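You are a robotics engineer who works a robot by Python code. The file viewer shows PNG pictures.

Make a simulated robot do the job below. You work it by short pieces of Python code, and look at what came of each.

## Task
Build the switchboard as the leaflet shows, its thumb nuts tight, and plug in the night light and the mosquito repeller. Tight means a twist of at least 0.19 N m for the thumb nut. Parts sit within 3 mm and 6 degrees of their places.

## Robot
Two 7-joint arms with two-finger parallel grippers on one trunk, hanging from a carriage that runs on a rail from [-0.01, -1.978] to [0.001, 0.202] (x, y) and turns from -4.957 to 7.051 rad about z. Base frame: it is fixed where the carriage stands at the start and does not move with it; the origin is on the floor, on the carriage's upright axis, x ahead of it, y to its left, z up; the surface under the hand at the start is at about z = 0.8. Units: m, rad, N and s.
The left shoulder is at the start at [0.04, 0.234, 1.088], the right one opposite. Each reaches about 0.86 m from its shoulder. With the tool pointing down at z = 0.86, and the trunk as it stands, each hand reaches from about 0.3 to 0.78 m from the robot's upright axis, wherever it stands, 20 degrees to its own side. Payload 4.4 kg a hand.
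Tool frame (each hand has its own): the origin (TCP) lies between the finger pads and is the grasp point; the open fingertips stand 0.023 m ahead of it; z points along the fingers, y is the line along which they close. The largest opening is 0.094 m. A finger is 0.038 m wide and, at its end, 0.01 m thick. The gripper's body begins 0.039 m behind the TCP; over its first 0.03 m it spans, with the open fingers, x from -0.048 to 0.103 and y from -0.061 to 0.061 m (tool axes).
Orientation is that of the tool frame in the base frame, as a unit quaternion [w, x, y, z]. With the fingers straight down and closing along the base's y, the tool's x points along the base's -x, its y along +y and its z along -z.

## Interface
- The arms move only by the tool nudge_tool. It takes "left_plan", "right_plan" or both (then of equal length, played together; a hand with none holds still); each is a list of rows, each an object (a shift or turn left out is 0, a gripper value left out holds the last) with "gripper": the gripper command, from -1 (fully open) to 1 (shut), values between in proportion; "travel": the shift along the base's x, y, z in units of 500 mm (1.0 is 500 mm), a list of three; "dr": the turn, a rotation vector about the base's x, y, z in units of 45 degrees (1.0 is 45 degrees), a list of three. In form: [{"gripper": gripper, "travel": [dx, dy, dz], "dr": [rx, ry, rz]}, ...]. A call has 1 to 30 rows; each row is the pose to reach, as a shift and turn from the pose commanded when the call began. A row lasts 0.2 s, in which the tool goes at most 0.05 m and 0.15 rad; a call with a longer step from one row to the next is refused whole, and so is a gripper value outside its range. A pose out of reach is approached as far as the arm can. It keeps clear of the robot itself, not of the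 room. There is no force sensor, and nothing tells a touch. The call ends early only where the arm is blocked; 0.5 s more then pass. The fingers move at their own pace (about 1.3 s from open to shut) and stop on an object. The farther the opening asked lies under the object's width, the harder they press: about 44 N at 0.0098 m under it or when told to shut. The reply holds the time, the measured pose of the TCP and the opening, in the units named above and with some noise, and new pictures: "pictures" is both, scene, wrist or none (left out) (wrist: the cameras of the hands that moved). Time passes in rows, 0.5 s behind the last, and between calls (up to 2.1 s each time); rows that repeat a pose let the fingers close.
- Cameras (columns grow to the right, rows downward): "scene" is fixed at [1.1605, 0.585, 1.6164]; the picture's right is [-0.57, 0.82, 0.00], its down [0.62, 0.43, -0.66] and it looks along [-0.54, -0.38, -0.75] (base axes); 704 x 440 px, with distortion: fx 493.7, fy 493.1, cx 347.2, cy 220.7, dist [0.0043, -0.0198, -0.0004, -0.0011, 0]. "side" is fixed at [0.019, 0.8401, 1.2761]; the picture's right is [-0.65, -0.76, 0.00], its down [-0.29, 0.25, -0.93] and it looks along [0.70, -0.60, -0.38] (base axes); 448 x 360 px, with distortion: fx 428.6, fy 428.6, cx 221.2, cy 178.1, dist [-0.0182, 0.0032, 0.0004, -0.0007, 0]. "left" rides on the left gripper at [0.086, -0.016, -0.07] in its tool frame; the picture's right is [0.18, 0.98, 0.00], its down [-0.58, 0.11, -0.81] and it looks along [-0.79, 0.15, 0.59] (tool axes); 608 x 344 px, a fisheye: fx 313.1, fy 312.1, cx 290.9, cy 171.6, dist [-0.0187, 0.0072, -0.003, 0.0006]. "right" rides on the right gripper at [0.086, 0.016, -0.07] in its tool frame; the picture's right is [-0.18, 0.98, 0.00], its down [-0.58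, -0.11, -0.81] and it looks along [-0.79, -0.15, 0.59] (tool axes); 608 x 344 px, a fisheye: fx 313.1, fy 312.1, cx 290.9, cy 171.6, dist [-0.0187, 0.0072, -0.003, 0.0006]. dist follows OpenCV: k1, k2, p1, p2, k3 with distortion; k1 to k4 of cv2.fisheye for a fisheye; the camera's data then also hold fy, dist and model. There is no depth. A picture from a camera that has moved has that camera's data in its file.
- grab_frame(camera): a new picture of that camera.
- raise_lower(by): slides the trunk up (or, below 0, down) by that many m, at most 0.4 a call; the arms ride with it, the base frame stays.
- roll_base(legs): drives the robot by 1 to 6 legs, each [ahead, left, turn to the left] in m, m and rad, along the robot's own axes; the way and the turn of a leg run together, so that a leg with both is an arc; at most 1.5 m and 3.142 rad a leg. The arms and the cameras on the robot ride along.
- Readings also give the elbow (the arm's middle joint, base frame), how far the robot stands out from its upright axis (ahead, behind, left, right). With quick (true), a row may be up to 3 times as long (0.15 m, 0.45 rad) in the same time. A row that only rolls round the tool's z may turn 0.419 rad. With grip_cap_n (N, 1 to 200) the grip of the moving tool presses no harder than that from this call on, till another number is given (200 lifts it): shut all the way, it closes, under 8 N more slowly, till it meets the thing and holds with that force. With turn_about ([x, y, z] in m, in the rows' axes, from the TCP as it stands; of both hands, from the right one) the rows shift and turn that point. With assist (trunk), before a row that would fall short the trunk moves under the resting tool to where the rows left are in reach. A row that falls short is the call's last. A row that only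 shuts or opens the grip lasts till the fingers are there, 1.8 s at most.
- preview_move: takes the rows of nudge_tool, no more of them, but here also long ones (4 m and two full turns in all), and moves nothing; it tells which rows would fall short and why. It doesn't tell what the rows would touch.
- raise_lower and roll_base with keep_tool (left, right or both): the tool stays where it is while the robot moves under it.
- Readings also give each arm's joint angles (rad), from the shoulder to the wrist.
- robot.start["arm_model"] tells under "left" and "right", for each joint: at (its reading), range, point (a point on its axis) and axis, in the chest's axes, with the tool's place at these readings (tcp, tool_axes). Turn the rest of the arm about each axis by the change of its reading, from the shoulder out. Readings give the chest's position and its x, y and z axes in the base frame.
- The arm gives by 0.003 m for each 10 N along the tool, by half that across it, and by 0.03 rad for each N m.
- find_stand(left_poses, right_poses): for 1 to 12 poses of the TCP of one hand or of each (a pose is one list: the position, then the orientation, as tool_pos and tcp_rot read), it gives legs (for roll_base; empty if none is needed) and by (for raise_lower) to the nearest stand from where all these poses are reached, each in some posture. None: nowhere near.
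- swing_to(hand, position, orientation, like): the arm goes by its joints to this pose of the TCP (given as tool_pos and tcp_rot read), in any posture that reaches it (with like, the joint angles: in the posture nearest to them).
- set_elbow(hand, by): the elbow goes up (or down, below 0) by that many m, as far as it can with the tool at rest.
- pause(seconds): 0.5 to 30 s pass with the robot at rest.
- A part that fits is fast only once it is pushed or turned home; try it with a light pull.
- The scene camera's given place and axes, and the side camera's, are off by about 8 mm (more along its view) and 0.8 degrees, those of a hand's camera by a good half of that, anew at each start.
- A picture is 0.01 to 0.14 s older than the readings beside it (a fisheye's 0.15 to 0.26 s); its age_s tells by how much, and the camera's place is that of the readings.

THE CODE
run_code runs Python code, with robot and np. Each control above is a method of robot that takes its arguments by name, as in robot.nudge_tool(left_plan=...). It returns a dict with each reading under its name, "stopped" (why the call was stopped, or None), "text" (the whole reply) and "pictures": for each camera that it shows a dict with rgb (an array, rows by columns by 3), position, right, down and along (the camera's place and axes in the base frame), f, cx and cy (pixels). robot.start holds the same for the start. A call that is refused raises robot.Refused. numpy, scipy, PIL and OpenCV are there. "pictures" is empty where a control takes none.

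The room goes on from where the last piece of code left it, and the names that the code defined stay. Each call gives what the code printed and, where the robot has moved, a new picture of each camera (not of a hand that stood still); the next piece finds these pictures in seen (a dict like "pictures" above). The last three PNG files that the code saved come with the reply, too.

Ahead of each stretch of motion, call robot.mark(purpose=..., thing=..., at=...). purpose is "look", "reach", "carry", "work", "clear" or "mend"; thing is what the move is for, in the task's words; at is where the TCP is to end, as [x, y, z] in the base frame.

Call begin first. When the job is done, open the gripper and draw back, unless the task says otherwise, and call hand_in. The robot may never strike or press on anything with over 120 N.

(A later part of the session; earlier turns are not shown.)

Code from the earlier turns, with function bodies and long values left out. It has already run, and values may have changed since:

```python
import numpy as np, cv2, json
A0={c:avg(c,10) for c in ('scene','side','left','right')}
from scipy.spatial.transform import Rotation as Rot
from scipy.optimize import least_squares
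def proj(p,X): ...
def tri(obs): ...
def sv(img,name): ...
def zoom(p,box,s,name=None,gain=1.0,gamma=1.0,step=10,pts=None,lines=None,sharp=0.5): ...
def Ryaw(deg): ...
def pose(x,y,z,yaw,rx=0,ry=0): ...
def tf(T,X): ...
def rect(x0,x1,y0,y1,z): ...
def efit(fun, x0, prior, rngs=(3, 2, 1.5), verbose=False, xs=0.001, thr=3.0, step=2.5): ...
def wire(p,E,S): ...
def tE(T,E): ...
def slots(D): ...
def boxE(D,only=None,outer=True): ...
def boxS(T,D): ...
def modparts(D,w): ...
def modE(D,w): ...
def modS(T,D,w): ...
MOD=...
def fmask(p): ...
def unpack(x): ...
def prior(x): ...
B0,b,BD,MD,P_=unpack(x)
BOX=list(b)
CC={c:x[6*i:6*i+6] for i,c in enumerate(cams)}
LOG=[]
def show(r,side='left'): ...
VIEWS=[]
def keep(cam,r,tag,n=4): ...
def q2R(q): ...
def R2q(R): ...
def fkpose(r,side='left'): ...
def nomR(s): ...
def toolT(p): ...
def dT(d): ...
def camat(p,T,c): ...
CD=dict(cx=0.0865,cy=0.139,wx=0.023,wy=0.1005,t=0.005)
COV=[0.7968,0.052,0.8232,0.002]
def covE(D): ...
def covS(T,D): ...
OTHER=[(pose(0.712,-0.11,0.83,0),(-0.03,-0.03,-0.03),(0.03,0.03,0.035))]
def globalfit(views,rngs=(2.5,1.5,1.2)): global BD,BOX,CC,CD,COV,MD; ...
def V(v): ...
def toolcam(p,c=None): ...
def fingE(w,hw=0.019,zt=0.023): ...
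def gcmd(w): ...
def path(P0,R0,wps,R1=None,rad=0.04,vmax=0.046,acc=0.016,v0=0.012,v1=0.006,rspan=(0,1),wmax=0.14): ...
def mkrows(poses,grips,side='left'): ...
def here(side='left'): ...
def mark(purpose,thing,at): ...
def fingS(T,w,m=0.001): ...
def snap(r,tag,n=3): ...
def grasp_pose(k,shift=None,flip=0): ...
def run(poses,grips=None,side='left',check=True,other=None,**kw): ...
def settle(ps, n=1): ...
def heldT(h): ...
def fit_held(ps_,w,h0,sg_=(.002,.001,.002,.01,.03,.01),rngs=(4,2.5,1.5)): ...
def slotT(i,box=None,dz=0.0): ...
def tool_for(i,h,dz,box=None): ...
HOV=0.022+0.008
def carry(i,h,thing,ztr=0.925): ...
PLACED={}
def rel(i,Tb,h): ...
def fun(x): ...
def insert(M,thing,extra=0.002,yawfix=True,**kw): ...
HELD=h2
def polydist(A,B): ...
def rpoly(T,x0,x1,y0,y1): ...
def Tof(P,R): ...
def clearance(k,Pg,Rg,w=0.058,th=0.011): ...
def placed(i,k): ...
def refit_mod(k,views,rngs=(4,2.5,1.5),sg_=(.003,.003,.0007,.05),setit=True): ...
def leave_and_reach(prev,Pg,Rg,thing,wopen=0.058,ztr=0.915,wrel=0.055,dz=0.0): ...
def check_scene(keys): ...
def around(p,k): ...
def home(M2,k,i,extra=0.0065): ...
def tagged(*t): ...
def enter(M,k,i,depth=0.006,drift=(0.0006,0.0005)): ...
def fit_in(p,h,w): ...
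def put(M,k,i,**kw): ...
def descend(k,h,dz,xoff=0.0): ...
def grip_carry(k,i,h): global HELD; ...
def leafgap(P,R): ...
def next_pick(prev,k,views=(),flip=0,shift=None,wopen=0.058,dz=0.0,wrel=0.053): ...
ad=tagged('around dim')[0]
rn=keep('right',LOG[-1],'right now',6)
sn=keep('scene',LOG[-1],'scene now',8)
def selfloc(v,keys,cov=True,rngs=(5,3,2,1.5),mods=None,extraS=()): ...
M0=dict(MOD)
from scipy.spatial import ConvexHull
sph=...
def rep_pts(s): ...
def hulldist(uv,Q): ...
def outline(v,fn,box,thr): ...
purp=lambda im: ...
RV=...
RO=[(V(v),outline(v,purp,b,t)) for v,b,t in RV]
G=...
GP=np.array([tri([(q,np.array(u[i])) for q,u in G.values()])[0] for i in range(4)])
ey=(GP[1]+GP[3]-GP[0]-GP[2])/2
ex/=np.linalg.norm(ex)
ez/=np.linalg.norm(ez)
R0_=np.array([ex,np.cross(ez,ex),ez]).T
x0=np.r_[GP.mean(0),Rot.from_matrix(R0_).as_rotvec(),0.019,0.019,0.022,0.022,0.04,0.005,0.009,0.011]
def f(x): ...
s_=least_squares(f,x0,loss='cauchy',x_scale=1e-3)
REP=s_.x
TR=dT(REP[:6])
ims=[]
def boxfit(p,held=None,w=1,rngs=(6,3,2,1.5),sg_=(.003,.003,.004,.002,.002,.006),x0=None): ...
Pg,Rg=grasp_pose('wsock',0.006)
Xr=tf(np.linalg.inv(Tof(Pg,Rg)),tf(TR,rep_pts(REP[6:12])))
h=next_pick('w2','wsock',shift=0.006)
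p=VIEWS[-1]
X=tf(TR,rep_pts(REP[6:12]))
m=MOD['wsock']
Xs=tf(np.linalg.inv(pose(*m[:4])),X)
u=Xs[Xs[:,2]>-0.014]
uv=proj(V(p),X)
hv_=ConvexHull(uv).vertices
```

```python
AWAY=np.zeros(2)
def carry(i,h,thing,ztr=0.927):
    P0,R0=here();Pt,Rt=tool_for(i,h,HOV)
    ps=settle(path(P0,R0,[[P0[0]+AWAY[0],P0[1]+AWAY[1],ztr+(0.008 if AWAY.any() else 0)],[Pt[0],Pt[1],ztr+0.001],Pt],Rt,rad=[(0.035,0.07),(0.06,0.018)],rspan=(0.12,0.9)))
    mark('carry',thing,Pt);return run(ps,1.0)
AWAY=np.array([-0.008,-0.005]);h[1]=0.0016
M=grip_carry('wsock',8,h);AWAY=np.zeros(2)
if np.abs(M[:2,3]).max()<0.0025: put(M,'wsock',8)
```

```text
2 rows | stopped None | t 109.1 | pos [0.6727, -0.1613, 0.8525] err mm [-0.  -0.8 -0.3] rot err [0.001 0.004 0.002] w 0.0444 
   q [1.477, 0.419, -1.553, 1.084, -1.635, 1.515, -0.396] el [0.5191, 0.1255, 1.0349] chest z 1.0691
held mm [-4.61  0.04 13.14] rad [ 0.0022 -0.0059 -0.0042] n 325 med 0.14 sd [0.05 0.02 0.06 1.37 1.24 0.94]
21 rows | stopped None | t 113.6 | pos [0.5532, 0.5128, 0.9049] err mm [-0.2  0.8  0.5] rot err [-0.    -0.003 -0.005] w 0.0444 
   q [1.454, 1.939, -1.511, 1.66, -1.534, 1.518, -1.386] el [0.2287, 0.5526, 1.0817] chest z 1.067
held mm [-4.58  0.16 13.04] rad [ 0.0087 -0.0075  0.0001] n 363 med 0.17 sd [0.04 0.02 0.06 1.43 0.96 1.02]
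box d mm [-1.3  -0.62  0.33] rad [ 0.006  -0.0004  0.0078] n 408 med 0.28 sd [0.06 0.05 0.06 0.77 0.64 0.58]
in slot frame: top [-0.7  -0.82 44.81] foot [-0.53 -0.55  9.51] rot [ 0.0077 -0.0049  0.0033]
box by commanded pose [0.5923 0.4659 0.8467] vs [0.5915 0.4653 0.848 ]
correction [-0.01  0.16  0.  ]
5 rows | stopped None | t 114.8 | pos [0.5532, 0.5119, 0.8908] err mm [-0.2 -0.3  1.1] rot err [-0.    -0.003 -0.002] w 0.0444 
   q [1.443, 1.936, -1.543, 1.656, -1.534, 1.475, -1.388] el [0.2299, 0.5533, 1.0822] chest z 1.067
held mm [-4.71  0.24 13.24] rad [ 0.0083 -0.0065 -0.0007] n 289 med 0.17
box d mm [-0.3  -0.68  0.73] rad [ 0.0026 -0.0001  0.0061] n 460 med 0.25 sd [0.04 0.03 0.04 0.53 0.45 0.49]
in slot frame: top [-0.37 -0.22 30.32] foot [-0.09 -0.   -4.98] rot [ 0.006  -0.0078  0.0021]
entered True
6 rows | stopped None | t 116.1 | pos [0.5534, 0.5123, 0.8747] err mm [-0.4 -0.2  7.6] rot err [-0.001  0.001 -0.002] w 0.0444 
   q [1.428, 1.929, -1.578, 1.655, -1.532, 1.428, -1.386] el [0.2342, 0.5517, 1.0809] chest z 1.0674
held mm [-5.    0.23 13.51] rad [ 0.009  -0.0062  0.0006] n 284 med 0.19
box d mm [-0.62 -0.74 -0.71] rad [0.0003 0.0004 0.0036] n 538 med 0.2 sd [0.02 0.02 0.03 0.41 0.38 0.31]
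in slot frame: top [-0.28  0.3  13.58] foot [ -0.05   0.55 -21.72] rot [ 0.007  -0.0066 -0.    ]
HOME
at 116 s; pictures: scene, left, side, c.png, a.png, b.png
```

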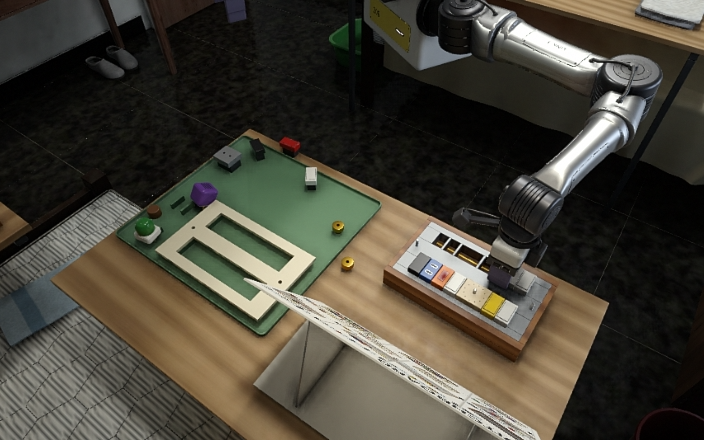

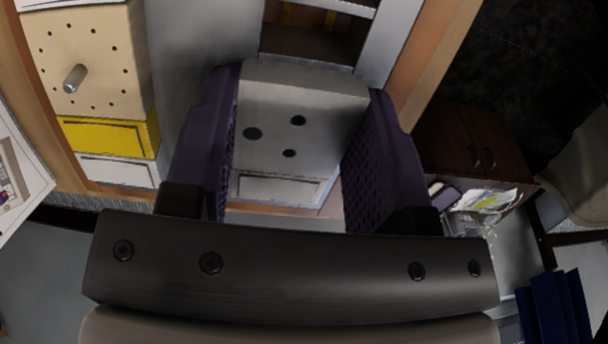

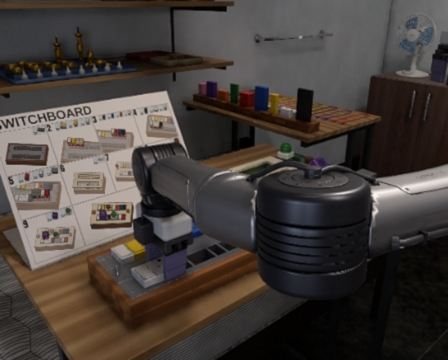

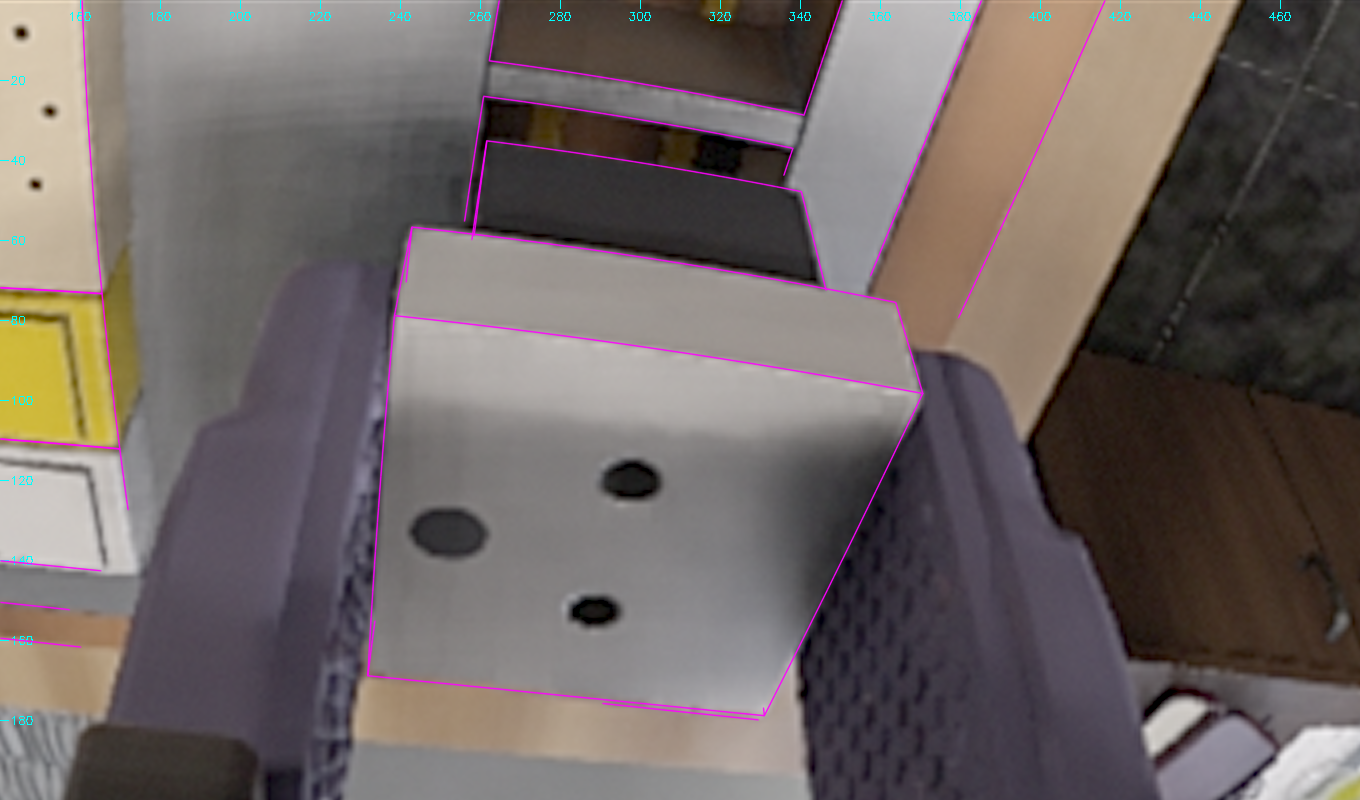

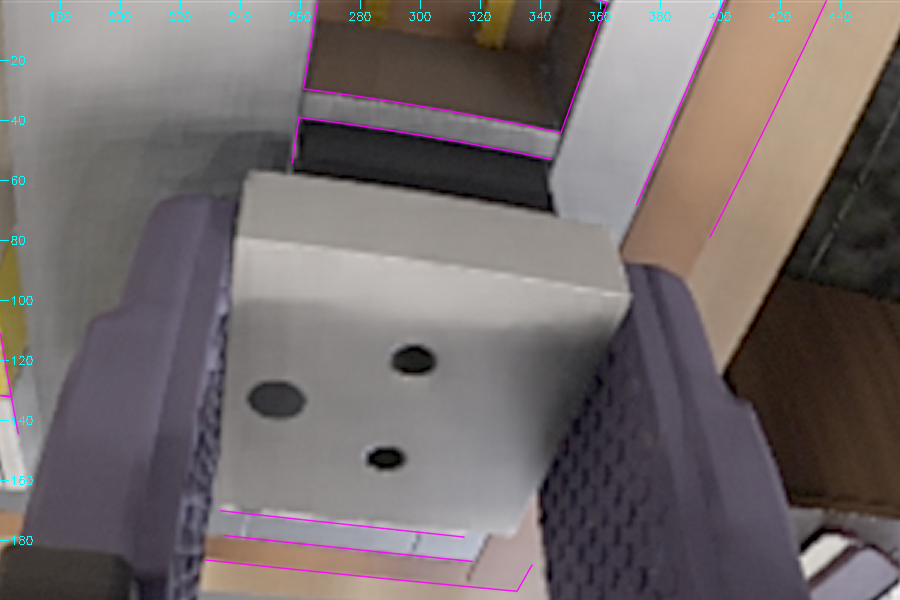

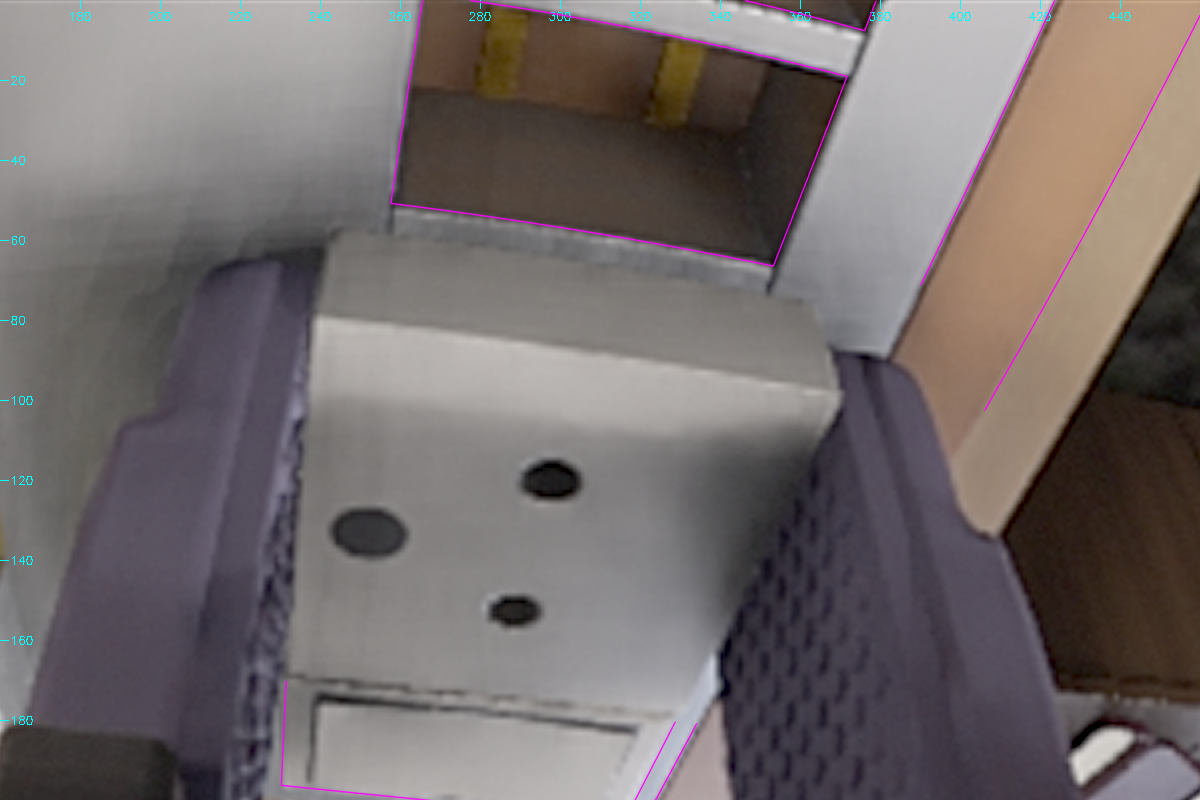

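```python
h=next_pick('wsock','k1')
print(LOG[-1]['right_tool_pos'])
```

```text
k1 moved mm [-0.2 -0.8  0. ] deg -0.4 n 41 med 0.25
[ 0.5396 -0.1255  0.8528] {}
2 rows | stopped None | t 117.0 | pos [0.5533, 0.5122, 0.8747] err mm [-0.5 -0.3  0. ] rot err [-0.001  0.001 -0.002] w 0.0536 
   q [1.424, 1.929, -1.574, 1.651, -1.531, 1.429, -1.388] el [0.2342, 0.5517, 1.0809] chest z 1.0678
20 rows | stopped None | t 121.4 | pos [0.5405, -0.1255, 0.8535] err mm [ 0.9 -0.   0.7] rot err [ 0.001 -0.004  0.001] w 0.0584 
   q [1.405, 0.618, -1.492, 1.73, -1.71, 1.576, 1.103] el [0.5221, 0.1978, 1.0179] chest z 1.0691
around: mm [-10.92   2.5   14.6 ] rad [-0.0012  0.0052 -0.0261] n 200 med 0.15
[0.4371, -0.2349, 1.1262]
at 121 s; pictures: scene, left, side, a.png
```

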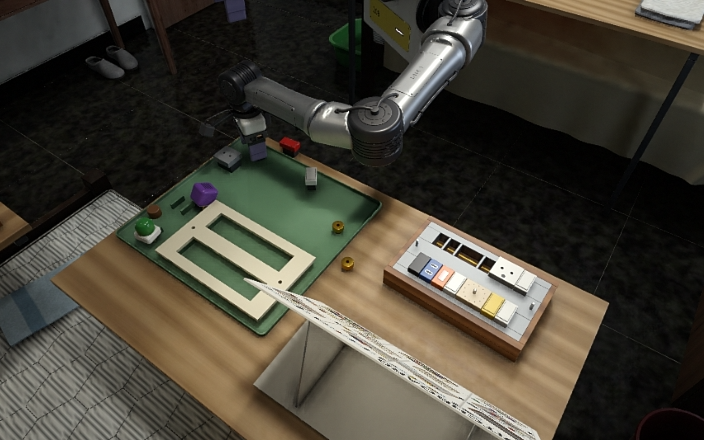

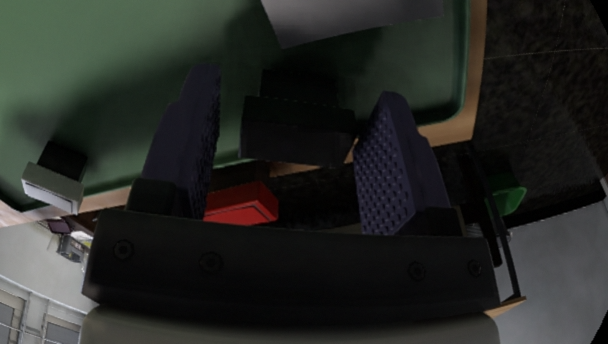

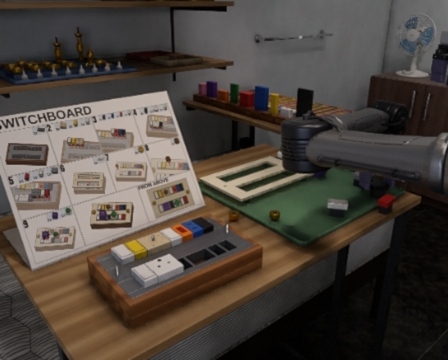

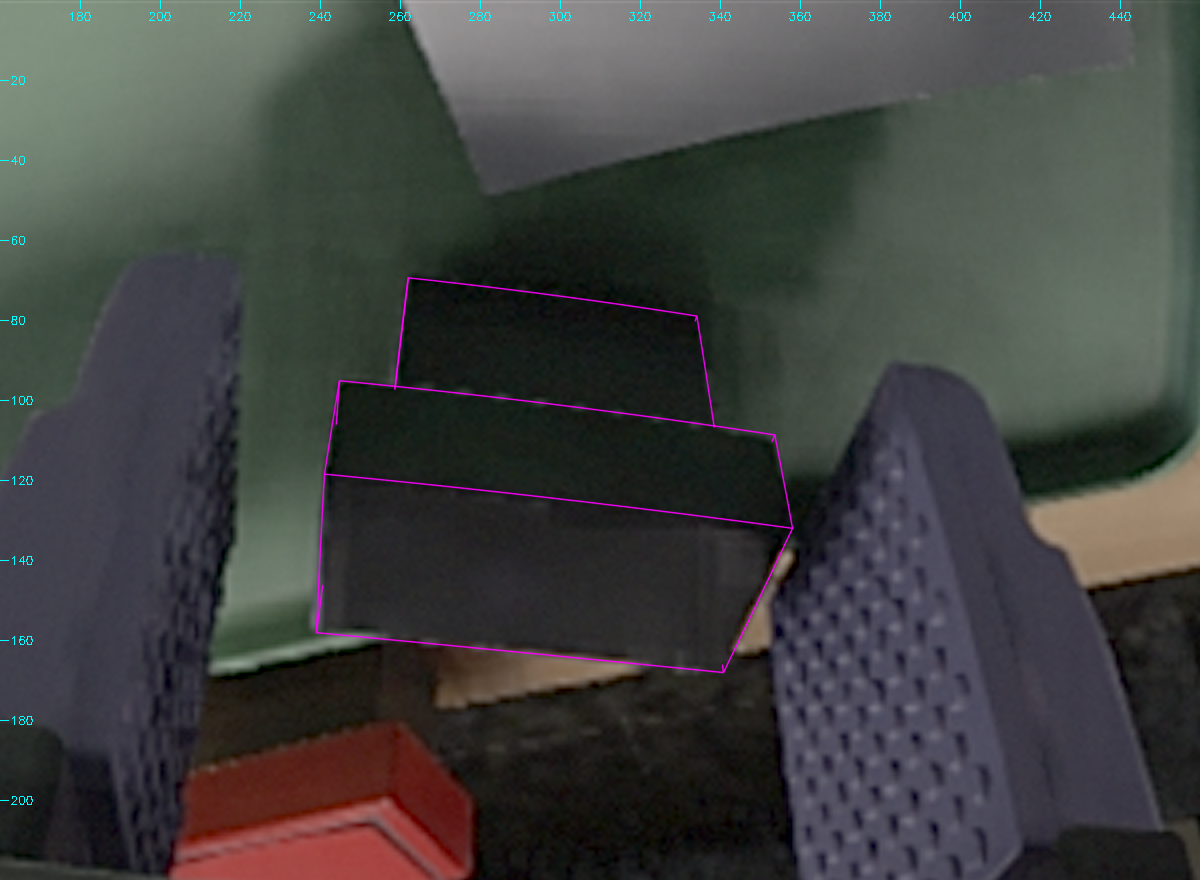

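```python
M=grip_carry('k1',9,h)
if np.abs(M[:2,3]).max()<0.0025: put(M,'k1',9)
```

```text
2 rows | stopped None | t 122.8 | pos [0.5385, -0.127, 0.8529] err mm [0.1 0.7 0.1] rot err [-0.001 -0.004 -0.002] w 0.0439 
   q [1.405, 0.613, -1.491, 1.73, -1.712, 1.578, 1.129] el [0.5229, 0.1984, 1.0176] chest z 1.0691
held mm [-10.77   0.32  14.42] rad [ 0.0002  0.0056 -0.0004] n 206 med 0.16 sd [0.14 0.05 0.13 1.63 2.61 1.78]
19 rows | stopped None | t 126.9 | pos [0.5533, 0.4683, 0.9047] err mm [ 1.5 -0.1 -1. ] rot err [-0.003  0.     0.001] w 0.0439 
   q [1.302, 1.923, -1.405, 1.766, -1.494, 1.468, -1.26] el [0.2386, 0.5484, 1.099] chest z 1.0679
held mm [-10.69   0.19  14.82] rad [-0.0052  0.0087  0.0032] n 261 med 0.21 sd [0.09 0.04 0.08 1.47 1.56 1.77]
box d mm [-0.52 -0.33  1.36] rad [ 0.0067  0.0019 -0.0039] n 638 med 0.29 sd [0.04 0.04 0.05 0.49 0.39 0.42]
in slot frame: top [ 0.73 -0.71 44.18] foot [ 0.28 -1.01  8.88] rot [-0.0088  0.0126 -0.0064]
box by commanded pose [0.5912 0.4661 0.847 ] vs [0.5915 0.4653 0.848 ]
correction [-1.    0.43  0.  ]
5 rows | stopped None | t 128.0 | pos [0.5518, 0.4686, 0.8924] err mm [ 1.  -0.2  0.9] rot err [ 0.003 -0.003 -0.001] w 0.0439 
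   q [1.29, 1.925, -1.436, 1.772, -1.503, 1.424, -1.255] el [0.239, 0.5496, 1.1] chest z 1.0679
held mm [-10.8    0.09  14.91] rad [-0.0053  0.0088  0.0035] n 198 med 0.21
box d mm [-0.65 -0.41  1.79] rad [-0.0037  0.0101  0.0015] n 586 med 0.34 sd [0.04 0.03 0.04 0.46 0.38 0.34]
in slot frame: top [-0.67  0.29 31.67] foot [-0.63  0.43 -3.63] rot [ 0.004  -0.001   0.0012]
entered True
6 rows | stopped None | t 129.3 | pos [0.5531, 0.4706, 0.8744] err mm [1.6 1.8 5.5] rot err [ 0.001 -0.001 -0.003] w 0.0439 
   q [1.272, 1.915, -1.473, 1.765, -1.506, 1.37, -1.257] el [0.2423, 0.5488, 1.0985] chest z 1.067
held mm [-10.37   0.02  14.44] rad [-0.005   0.0085  0.0031] n 178 med 0.18
box d mm [-0.34 -0.75 -0.85] rad [-0.0057  0.004   0.0003] n 483 med 0.22 sd [0.04 0.02 0.03 0.46 0.4  0.4 ]
in slot frame: top [ 0.66  1.7  11.86] foot [  0.69   1.58 -23.44] rot [-0.0034 -0.0008 -0.002 ]
at 129 s; pictures: scene, left, side, c.png, a.png, b.png
```

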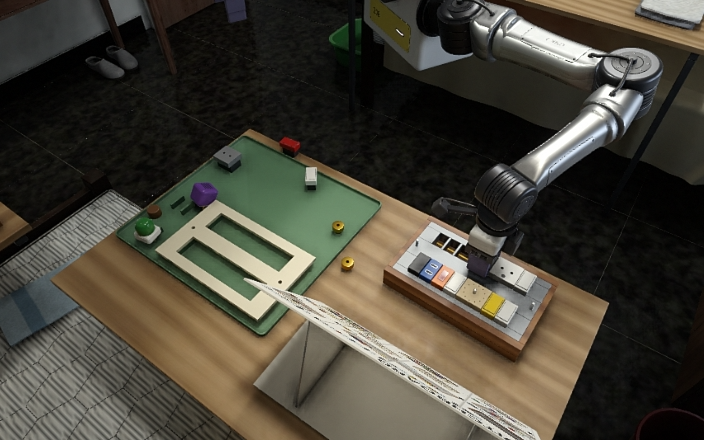

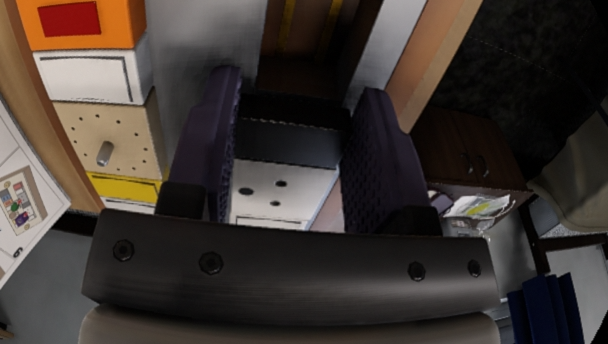

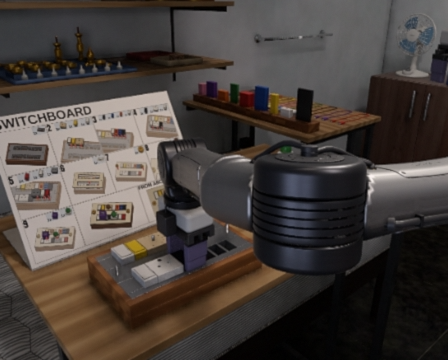

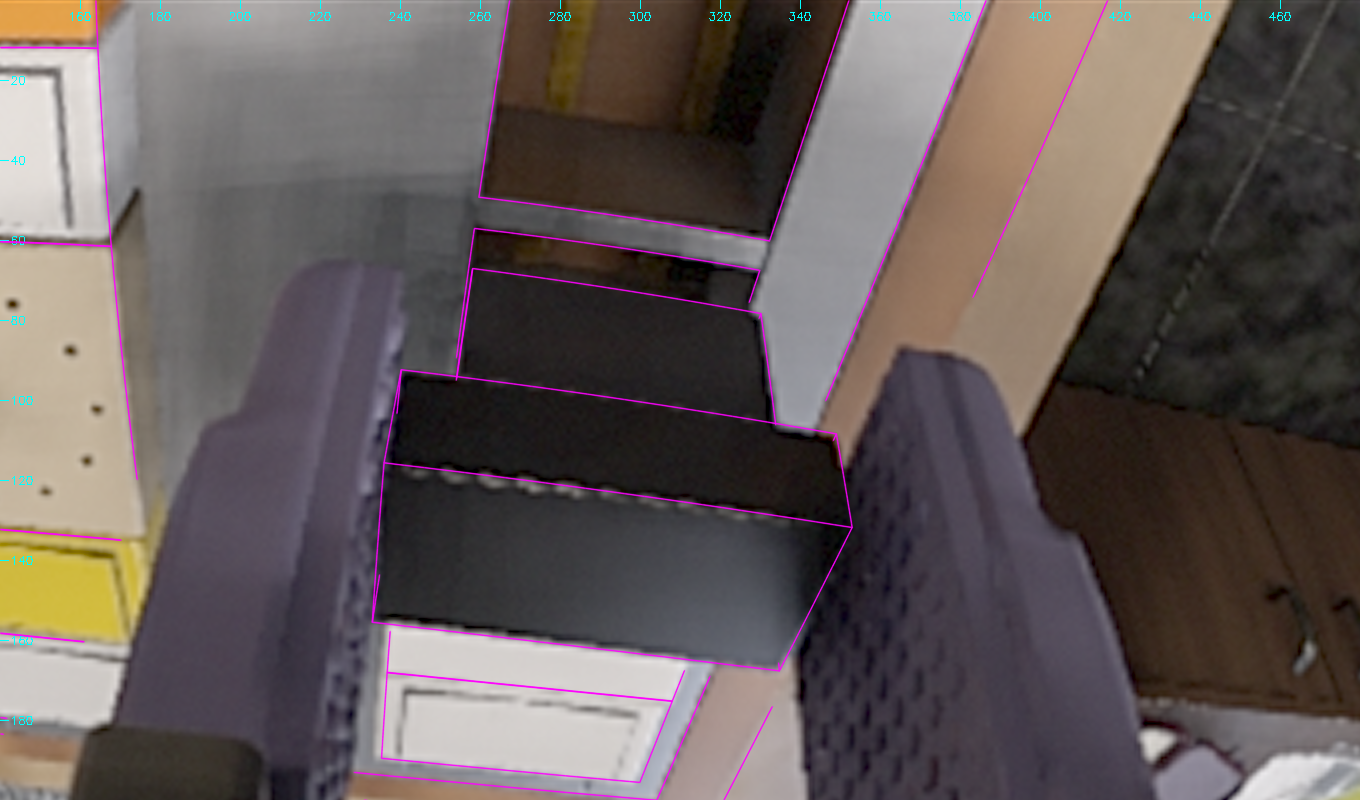

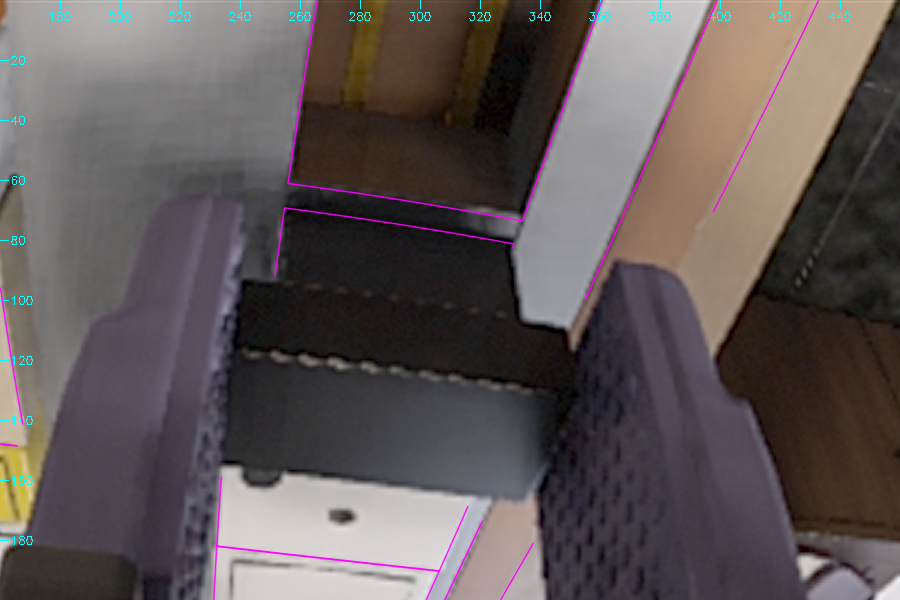

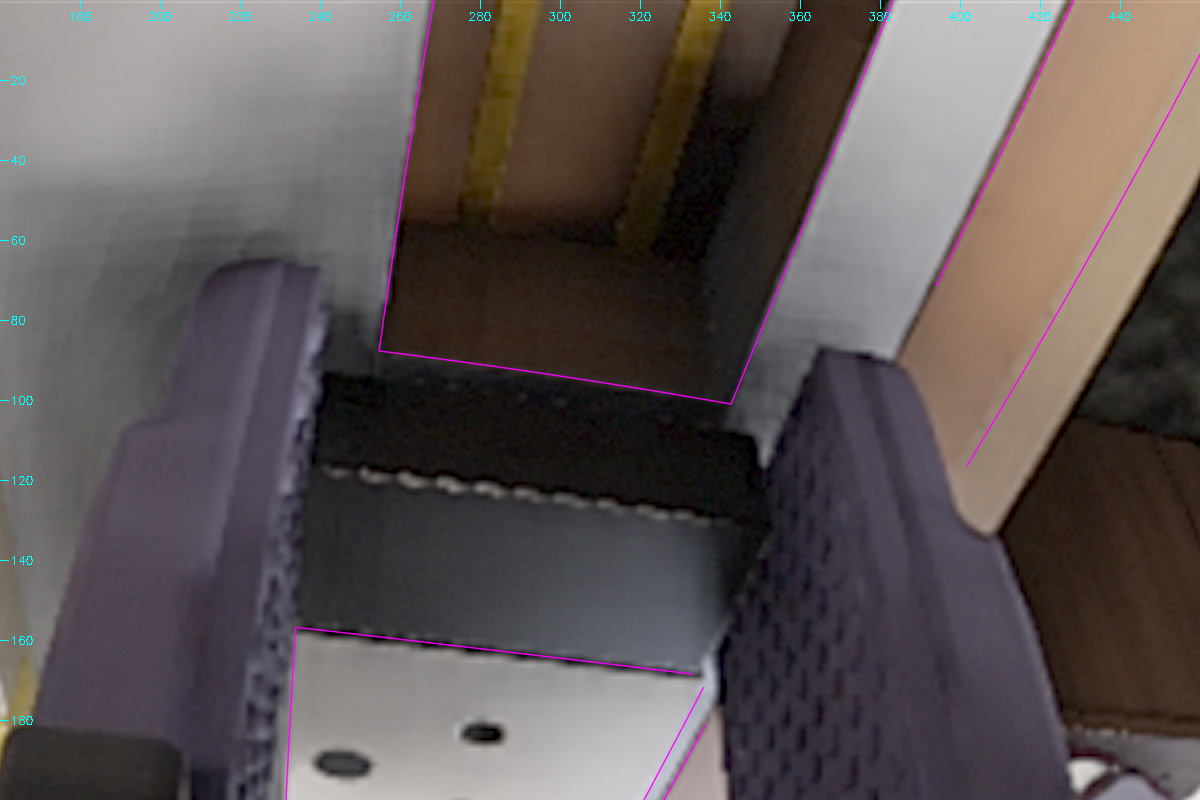

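```python
placed(9,'k1')
h=next_pick('k1','gsock',shift=0.002)
```

```text
gsock moved mm [-0.3 -0.4  0.2] deg 0.01 n 68 med 0.1
[ 0.5976 -0.1575  0.8528] {}
2 rows | stopped None | t 130.2 | pos [0.5528, 0.4696, 0.8755] err mm [1.3 0.8 1.1] rot err [ 0.001 -0.001 -0.003] w 0.0525 
   q [1.271, 1.916, -1.471, 1.765, -1.506, 1.372, -1.257] el [0.2423, 0.5488, 1.0985] chest z 1.0675
19 rows | stopped None | t 134.2 | pos [0.5978, -0.1581, 0.8525] err mm [ 0.2 -0.6 -0.3] rot err [ 0.001 -0.001 -0.002] w 0.0579 
   q [1.367, 0.501, -1.381, 1.438, -1.763, 1.637, -0.161] el [0.5173, 0.1587, 0.9985] chest z 1.0642
around: mm [-2.43  0.02 14.35] rad [ 0.0012 -0.0002  0.0024] n 69 med 0.17
at 134 s; pictures: scene, left, side, a.png
```

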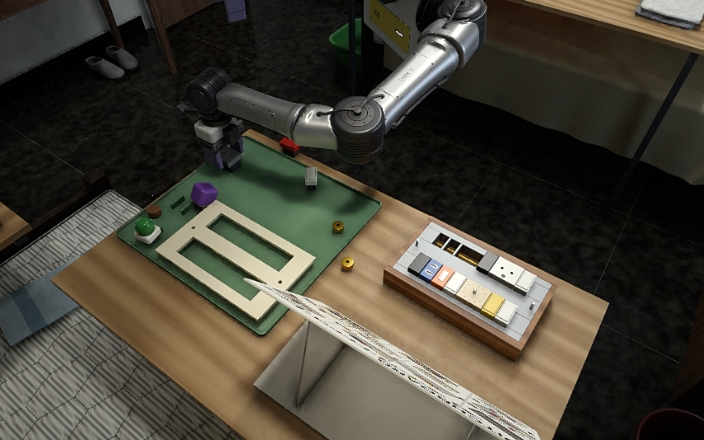

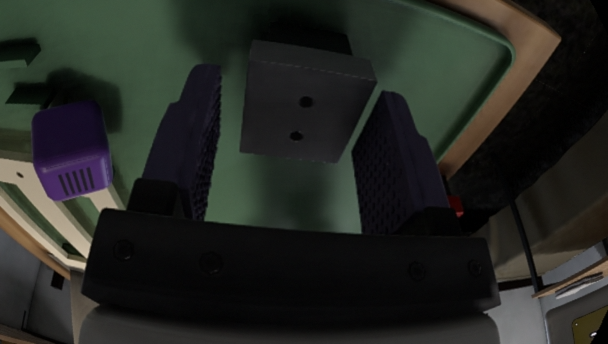

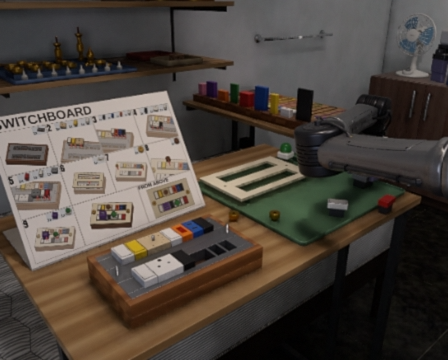

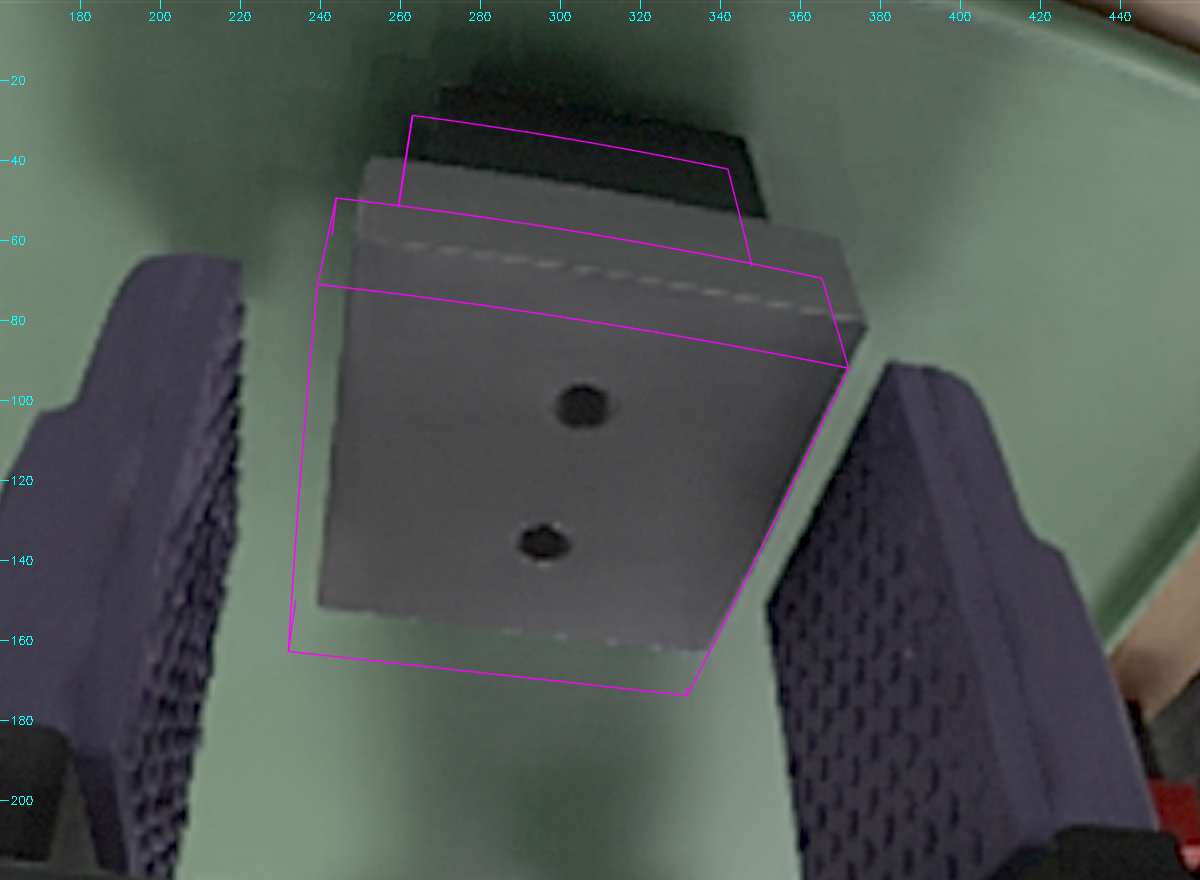

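```python
p=VIEWS[-1];print(p['age_s'])
def fun(h):
    T=heldT(h);return [(toolcam(p),tE(T,modE(MD,2)),modS(T,MD,2)+fingS(np.eye(4),p['w'],0.0005))]
h0=np.array([-0.001,0.0015,0.019,0,0,0])
h,I=efit(fun,h0,lambda h:(h-h0)/np.array([.005,.005,.005,.004,.004,.05]),rngs=(6,4,2.5,1.5),thr=1.5,step=2);print(h,I['n'],I['med'])
uv=proj(V(p),tf(TR,rep_pts(REP[6:12])));hv_=ConvexHull(uv).vertices
zoom(p,(0,0,460,230),3.5,'a.png',gamma=0.55,lines=wire(*fun(h)[0])+[uv[np.r_[hv_,hv_[0]]]]+wire(V(p),tE(pose(*COV),covE(CD)),covS(pose(*COV),CD)),step=20)
```

```text
0.241
[-0.0003  0.0023  0.0189  0.0073 -0.0003  0.0028] 355 0.148409819879941
at 134 s; pictures: a.png
```

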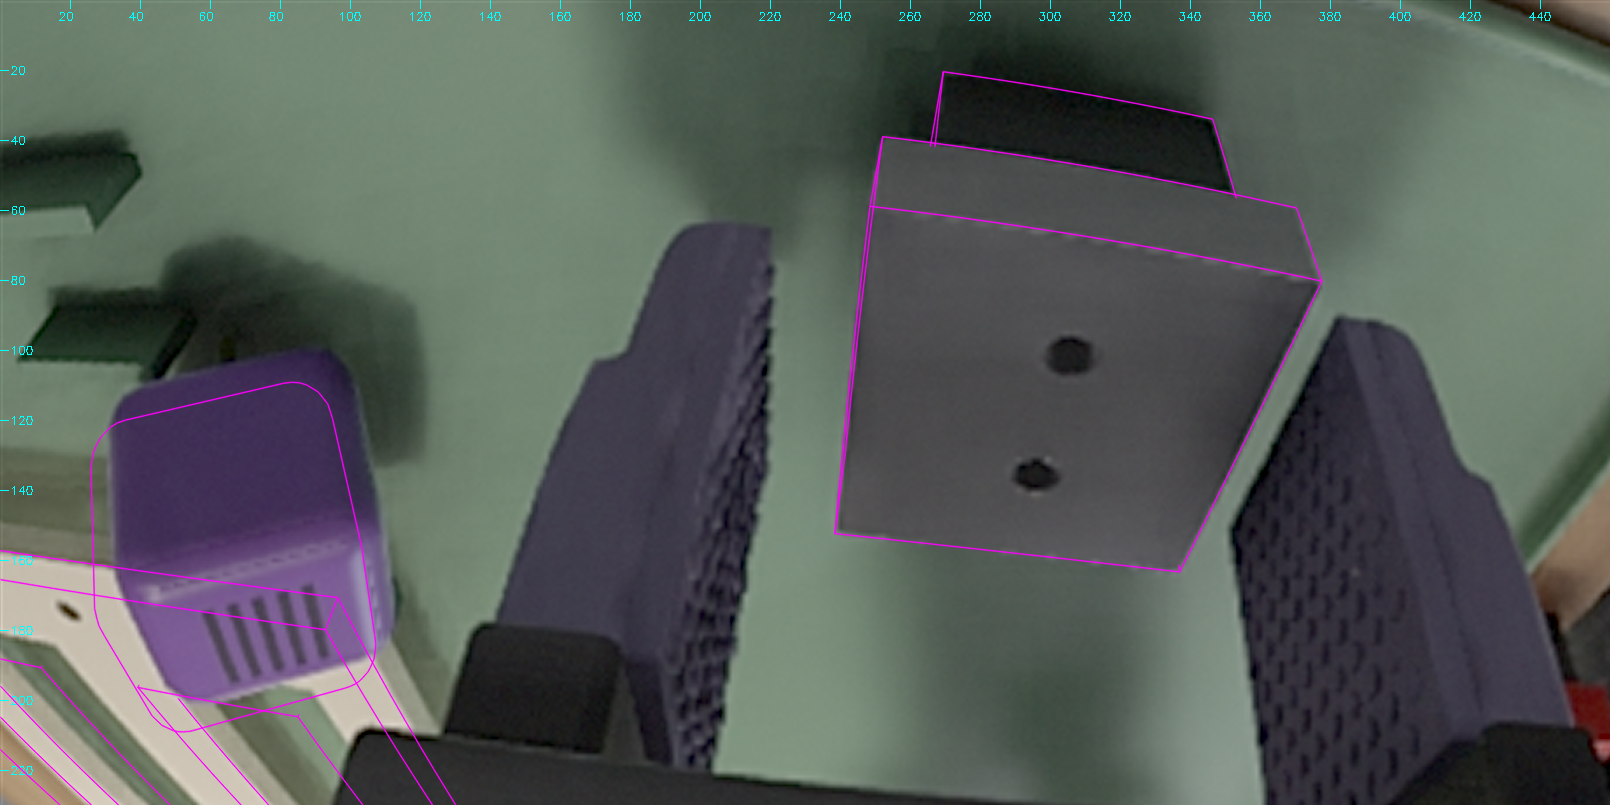

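```python
h=np.array([-0.0015,0.0005,0.0138,0,0,0])
M=grip_carry('gsock',10,h)
if np.abs(M[:2,3]).max()<0.0025: put(M,'gsock',10)
```

```text
1 rows | stopped None | t 135.5 | pos [0.5978, -0.158, 0.8526] err mm [ 0.2 -0.5 -0.2] rot err [-0.    -0.003 -0.002] w 0.0446 
   q [1.367, 0.501, -1.381, 1.44, -1.763, 1.637, -0.161] el [0.5173, 0.1587, 0.9985] chest z 1.0642
held mm [-0.97 -0.24 14.23] rad [-0.0015  0.002   0.0008] n 291 med 0.16 sd [0.06 0.04 0.09 1.51 1.57 1.21]
19 rows | stopped None | t 139.7 | pos [0.5519, 0.4405, 0.9059] err mm [ 1.  -0.3  0.4] rot err [-0.001 -0.001  0.001] w 0.0446 
   q [1.239, 1.915, -1.344, 1.838, -1.489, 1.456, -1.173] el [0.2405, 0.5492, 1.0998] chest z 1.0621
held mm [-1.05 -0.03 14.44] rad [ 0.0006 -0.0016  0.0009] n 348 med 0.14 sd [0.05 0.03 0.06 1.45 0.84 1.13]
box d mm [ 0.23 -0.85 -0.53] rad [-0.0038  0.0032  0.0006] n 614 med 0.26 sd [0.03 0.04 0.05 0.48 0.41 0.3 ]
in slot frame: top [-0.05  0.09 43.56] foot [0.18 0.26 8.26] rot [ 0.0046 -0.0066  0.0019]
box by commanded pose [0.5916 0.465  0.8472] vs [0.5915 0.4653 0.848 ]
correction [-0.71 -0.67  0.  ]
5 rows | stopped None | t 141.1 | pos [0.5501, 0.4407, 0.8921] err mm [-0.1  0.6  1. ] rot err [0.    0.    0.003] w 0.0446 
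   q [1.225, 1.909, -1.372, 1.836, -1.494, 1.417, -1.175] el [0.2468, 0.5481, 1.1003] chest z 1.0621
held mm [-0.77 -0.17 13.99] rad [ 0.0011 -0.0018  0.0011] n 278 med 0.12
box d mm [ 0.15 -1.08 -1.83] rad [-0.0163  0.0058  0.0007] n 576 med 0.31 sd [0.03 0.03 0.04 0.43 0.41 0.32]
in slot frame: top [-0.73 -0.35 29.11] foot [-0.13 -0.07 -6.18] rot [ 0.008  -0.0168  0.0007]
entered True
6 rows | stopped None | t 142.4 | pos [0.5515, 0.4404, 0.8762] err mm [ 0.6 -0.1  7.7] rot err [ 0.001 -0.001  0.003] w 0.0446 
   q [1.208, 1.902, -1.405, 1.834, -1.504, 1.367, -1.171] el [0.2458, 0.5492, 1.1011] chest z 1.0627
held mm [-1.09  0.19 14.38] rad [ 0.0011 -0.0014  0.0003] n 282 med 0.13
box d mm [ 0.32 -1.5  -1.97] rad [-0.0104  0.0027 -0.0001] n 538 med 0.25 sd [0.03 0.02 0.03 0.4  0.36 0.35]
in slot frame: top [-0.32  0.65 12.52] foot [  0.14   0.82 -22.78] rot [ 0.0047 -0.0131  0.    ]
HOME
at 142 s; pictures: scene, left, side, c.png, a.png, b.png
```

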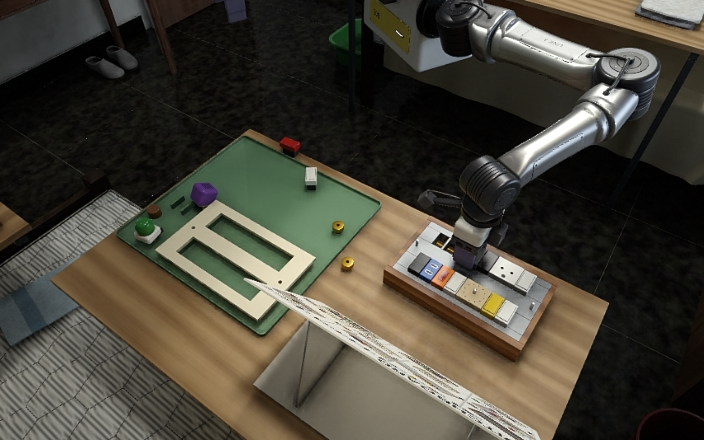

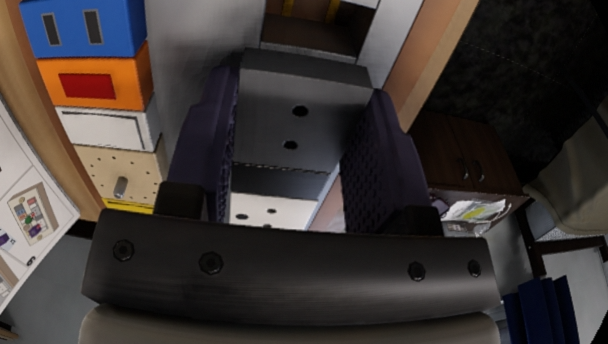

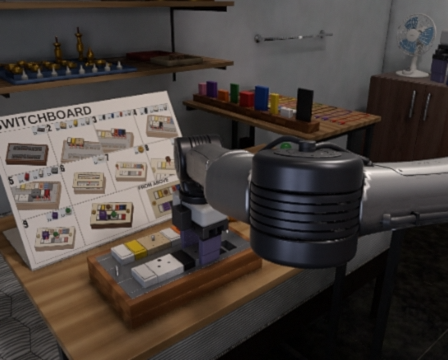

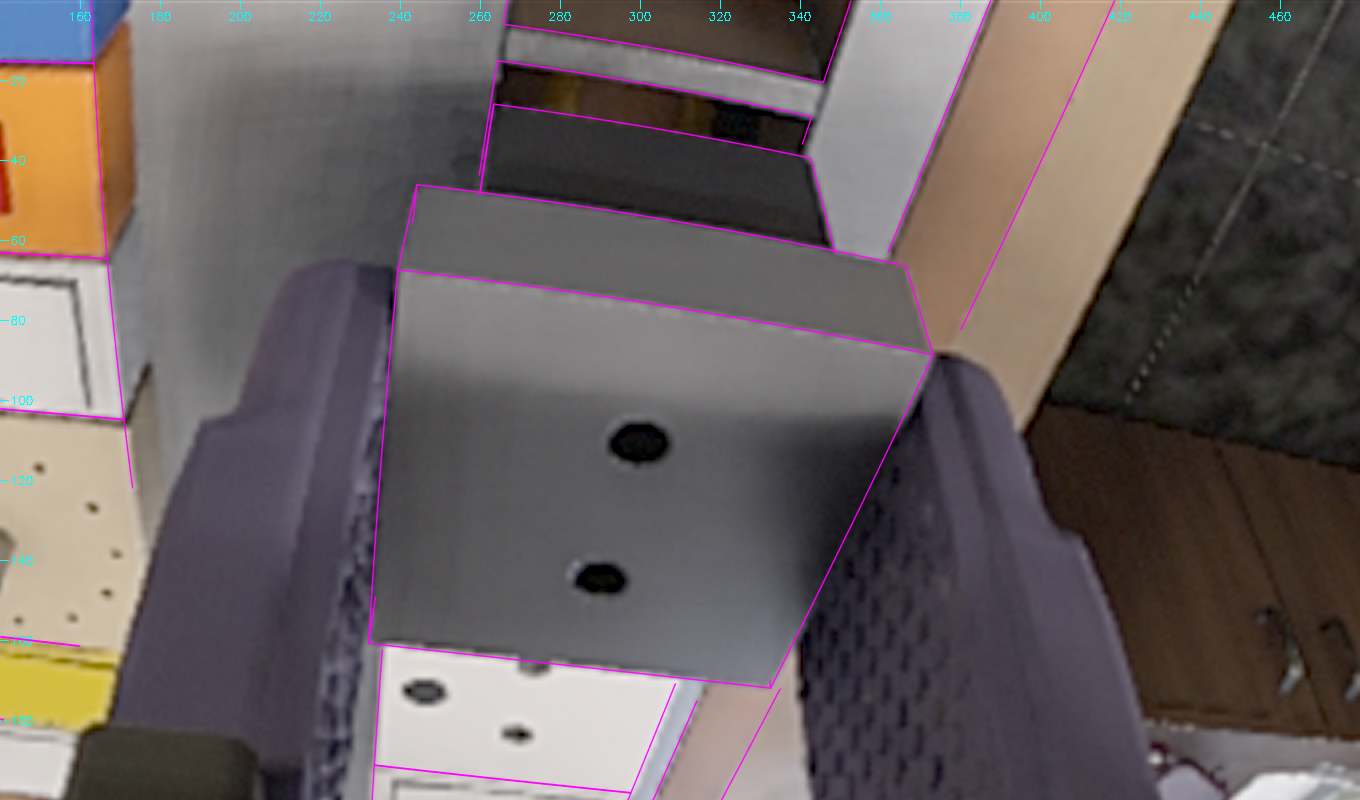

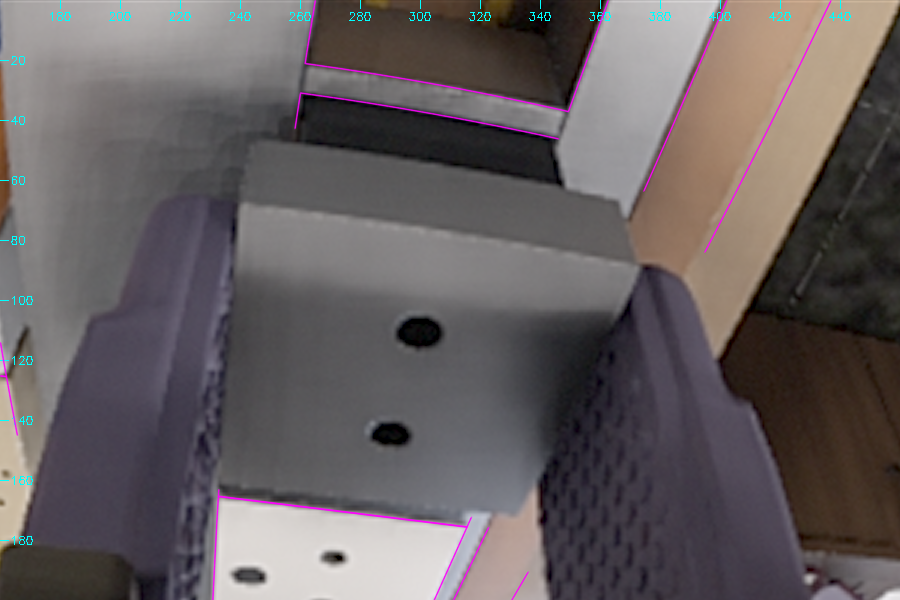

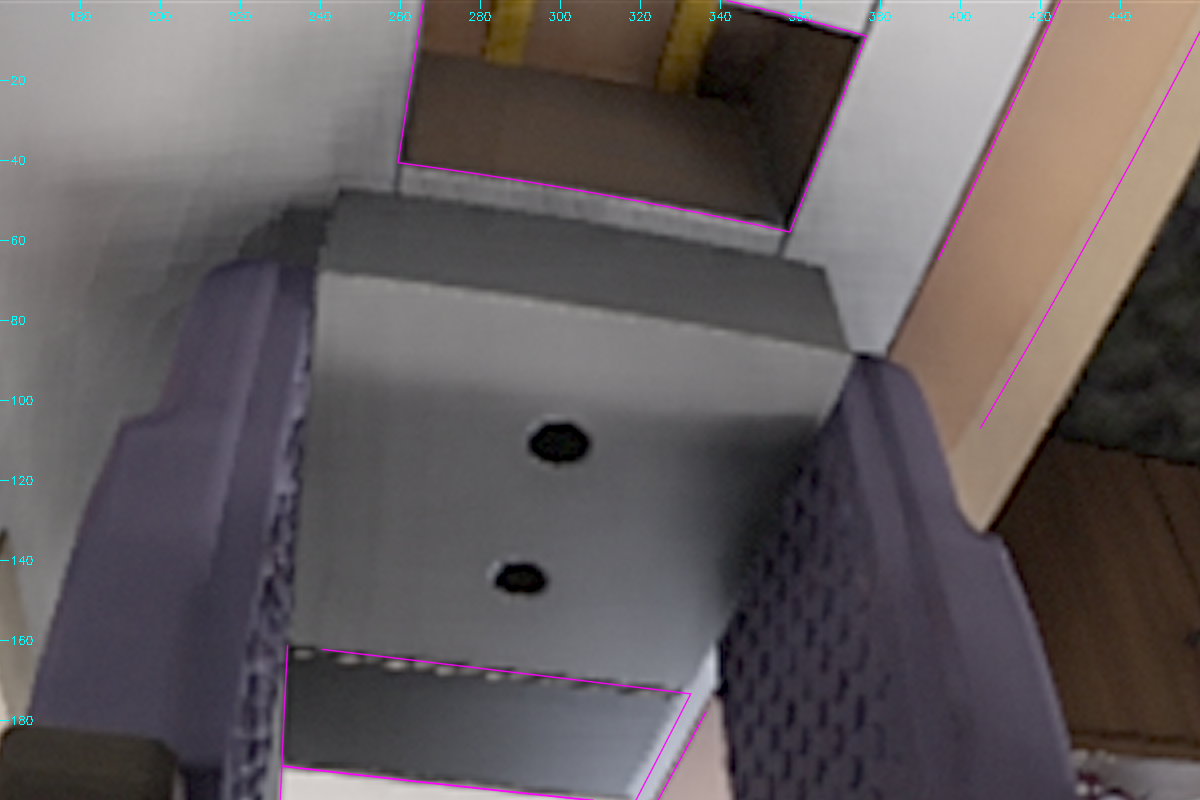

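```python
def around(p,k):
    w=MOD[k][4];M0=np.linalg.inv(Tof(p['cmd'][0],p['cmd'][1]))@pose(*MOD[k][:4])
    h00=np.r_[M0[:3,3],0,0,Rot.from_matrix(M0[:3,:3]@Ryaw(90)).as_rotvec()[2]]
    def fun(h):
        T=heldT(h);return [(toolcam(p),tE(T,modE(MD,w)),modS(T,MD,w)+fingS(np.eye(4),p['w'],0.0005))]
    best=None
    for dz in(0,0.005):
        h0=h00+[0,0,dz,0,0,0]
        h,I=efit(fun,h0,lambda h:(h-h0)/np.array([.003,.003,.002,.003,.003,.05]),rngs=(6,4,2.5,1.5),thr=1.5,step=2)
        if best is None or I['n']>best[1]['n']: best=(h,I)
    h,I=best
    print('around: mm',(h[:3]*1000).round(2),'rad',h[3:].round(4),'n',I['n'],'med',round(I['med'],2))
    zoom(p,(160,0,460,220),4,'a.png',gamma=0.55,lines=wire(*fun(h)[0]),step=20);return h
h=next_pick('gsock','w3')
```

```text
w3 moved mm [-1.  -0.4  0.1] deg 0.31 n 42 med 0.16
[0.543  0.0397 0.8528] {}
2 rows | stopped None | t 143.5 | pos [0.5509, 0.4406, 0.8768] err mm [0.  0.1 0.6] rot err [ 0.001 -0.001  0.003] w 0.0535 
   q [1.204, 1.902, -1.398, 1.833, -1.503, 1.37, -1.171] el [0.247, 0.5448, 1.1037] chest z 1.0625
14 rows | stopped None | t 146.6 | pos [0.5431, 0.0391, 0.8545] err mm [ 0.1 -0.6  1.7] rot err [-0.001 -0.002  0.001] w 0.0583 
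   q [1.213, 1.042, -1.262, 2.032, -1.733, 1.644, 0.52] el [0.4747, 0.3582, 0.9927] chest z 1.0614
around: mm [-9.65  0.48 15.19] rad [-0.0019  0.0005  0.0036] n 279 med 0.15
at 147 s; pictures: scene, left, side, a.png
```

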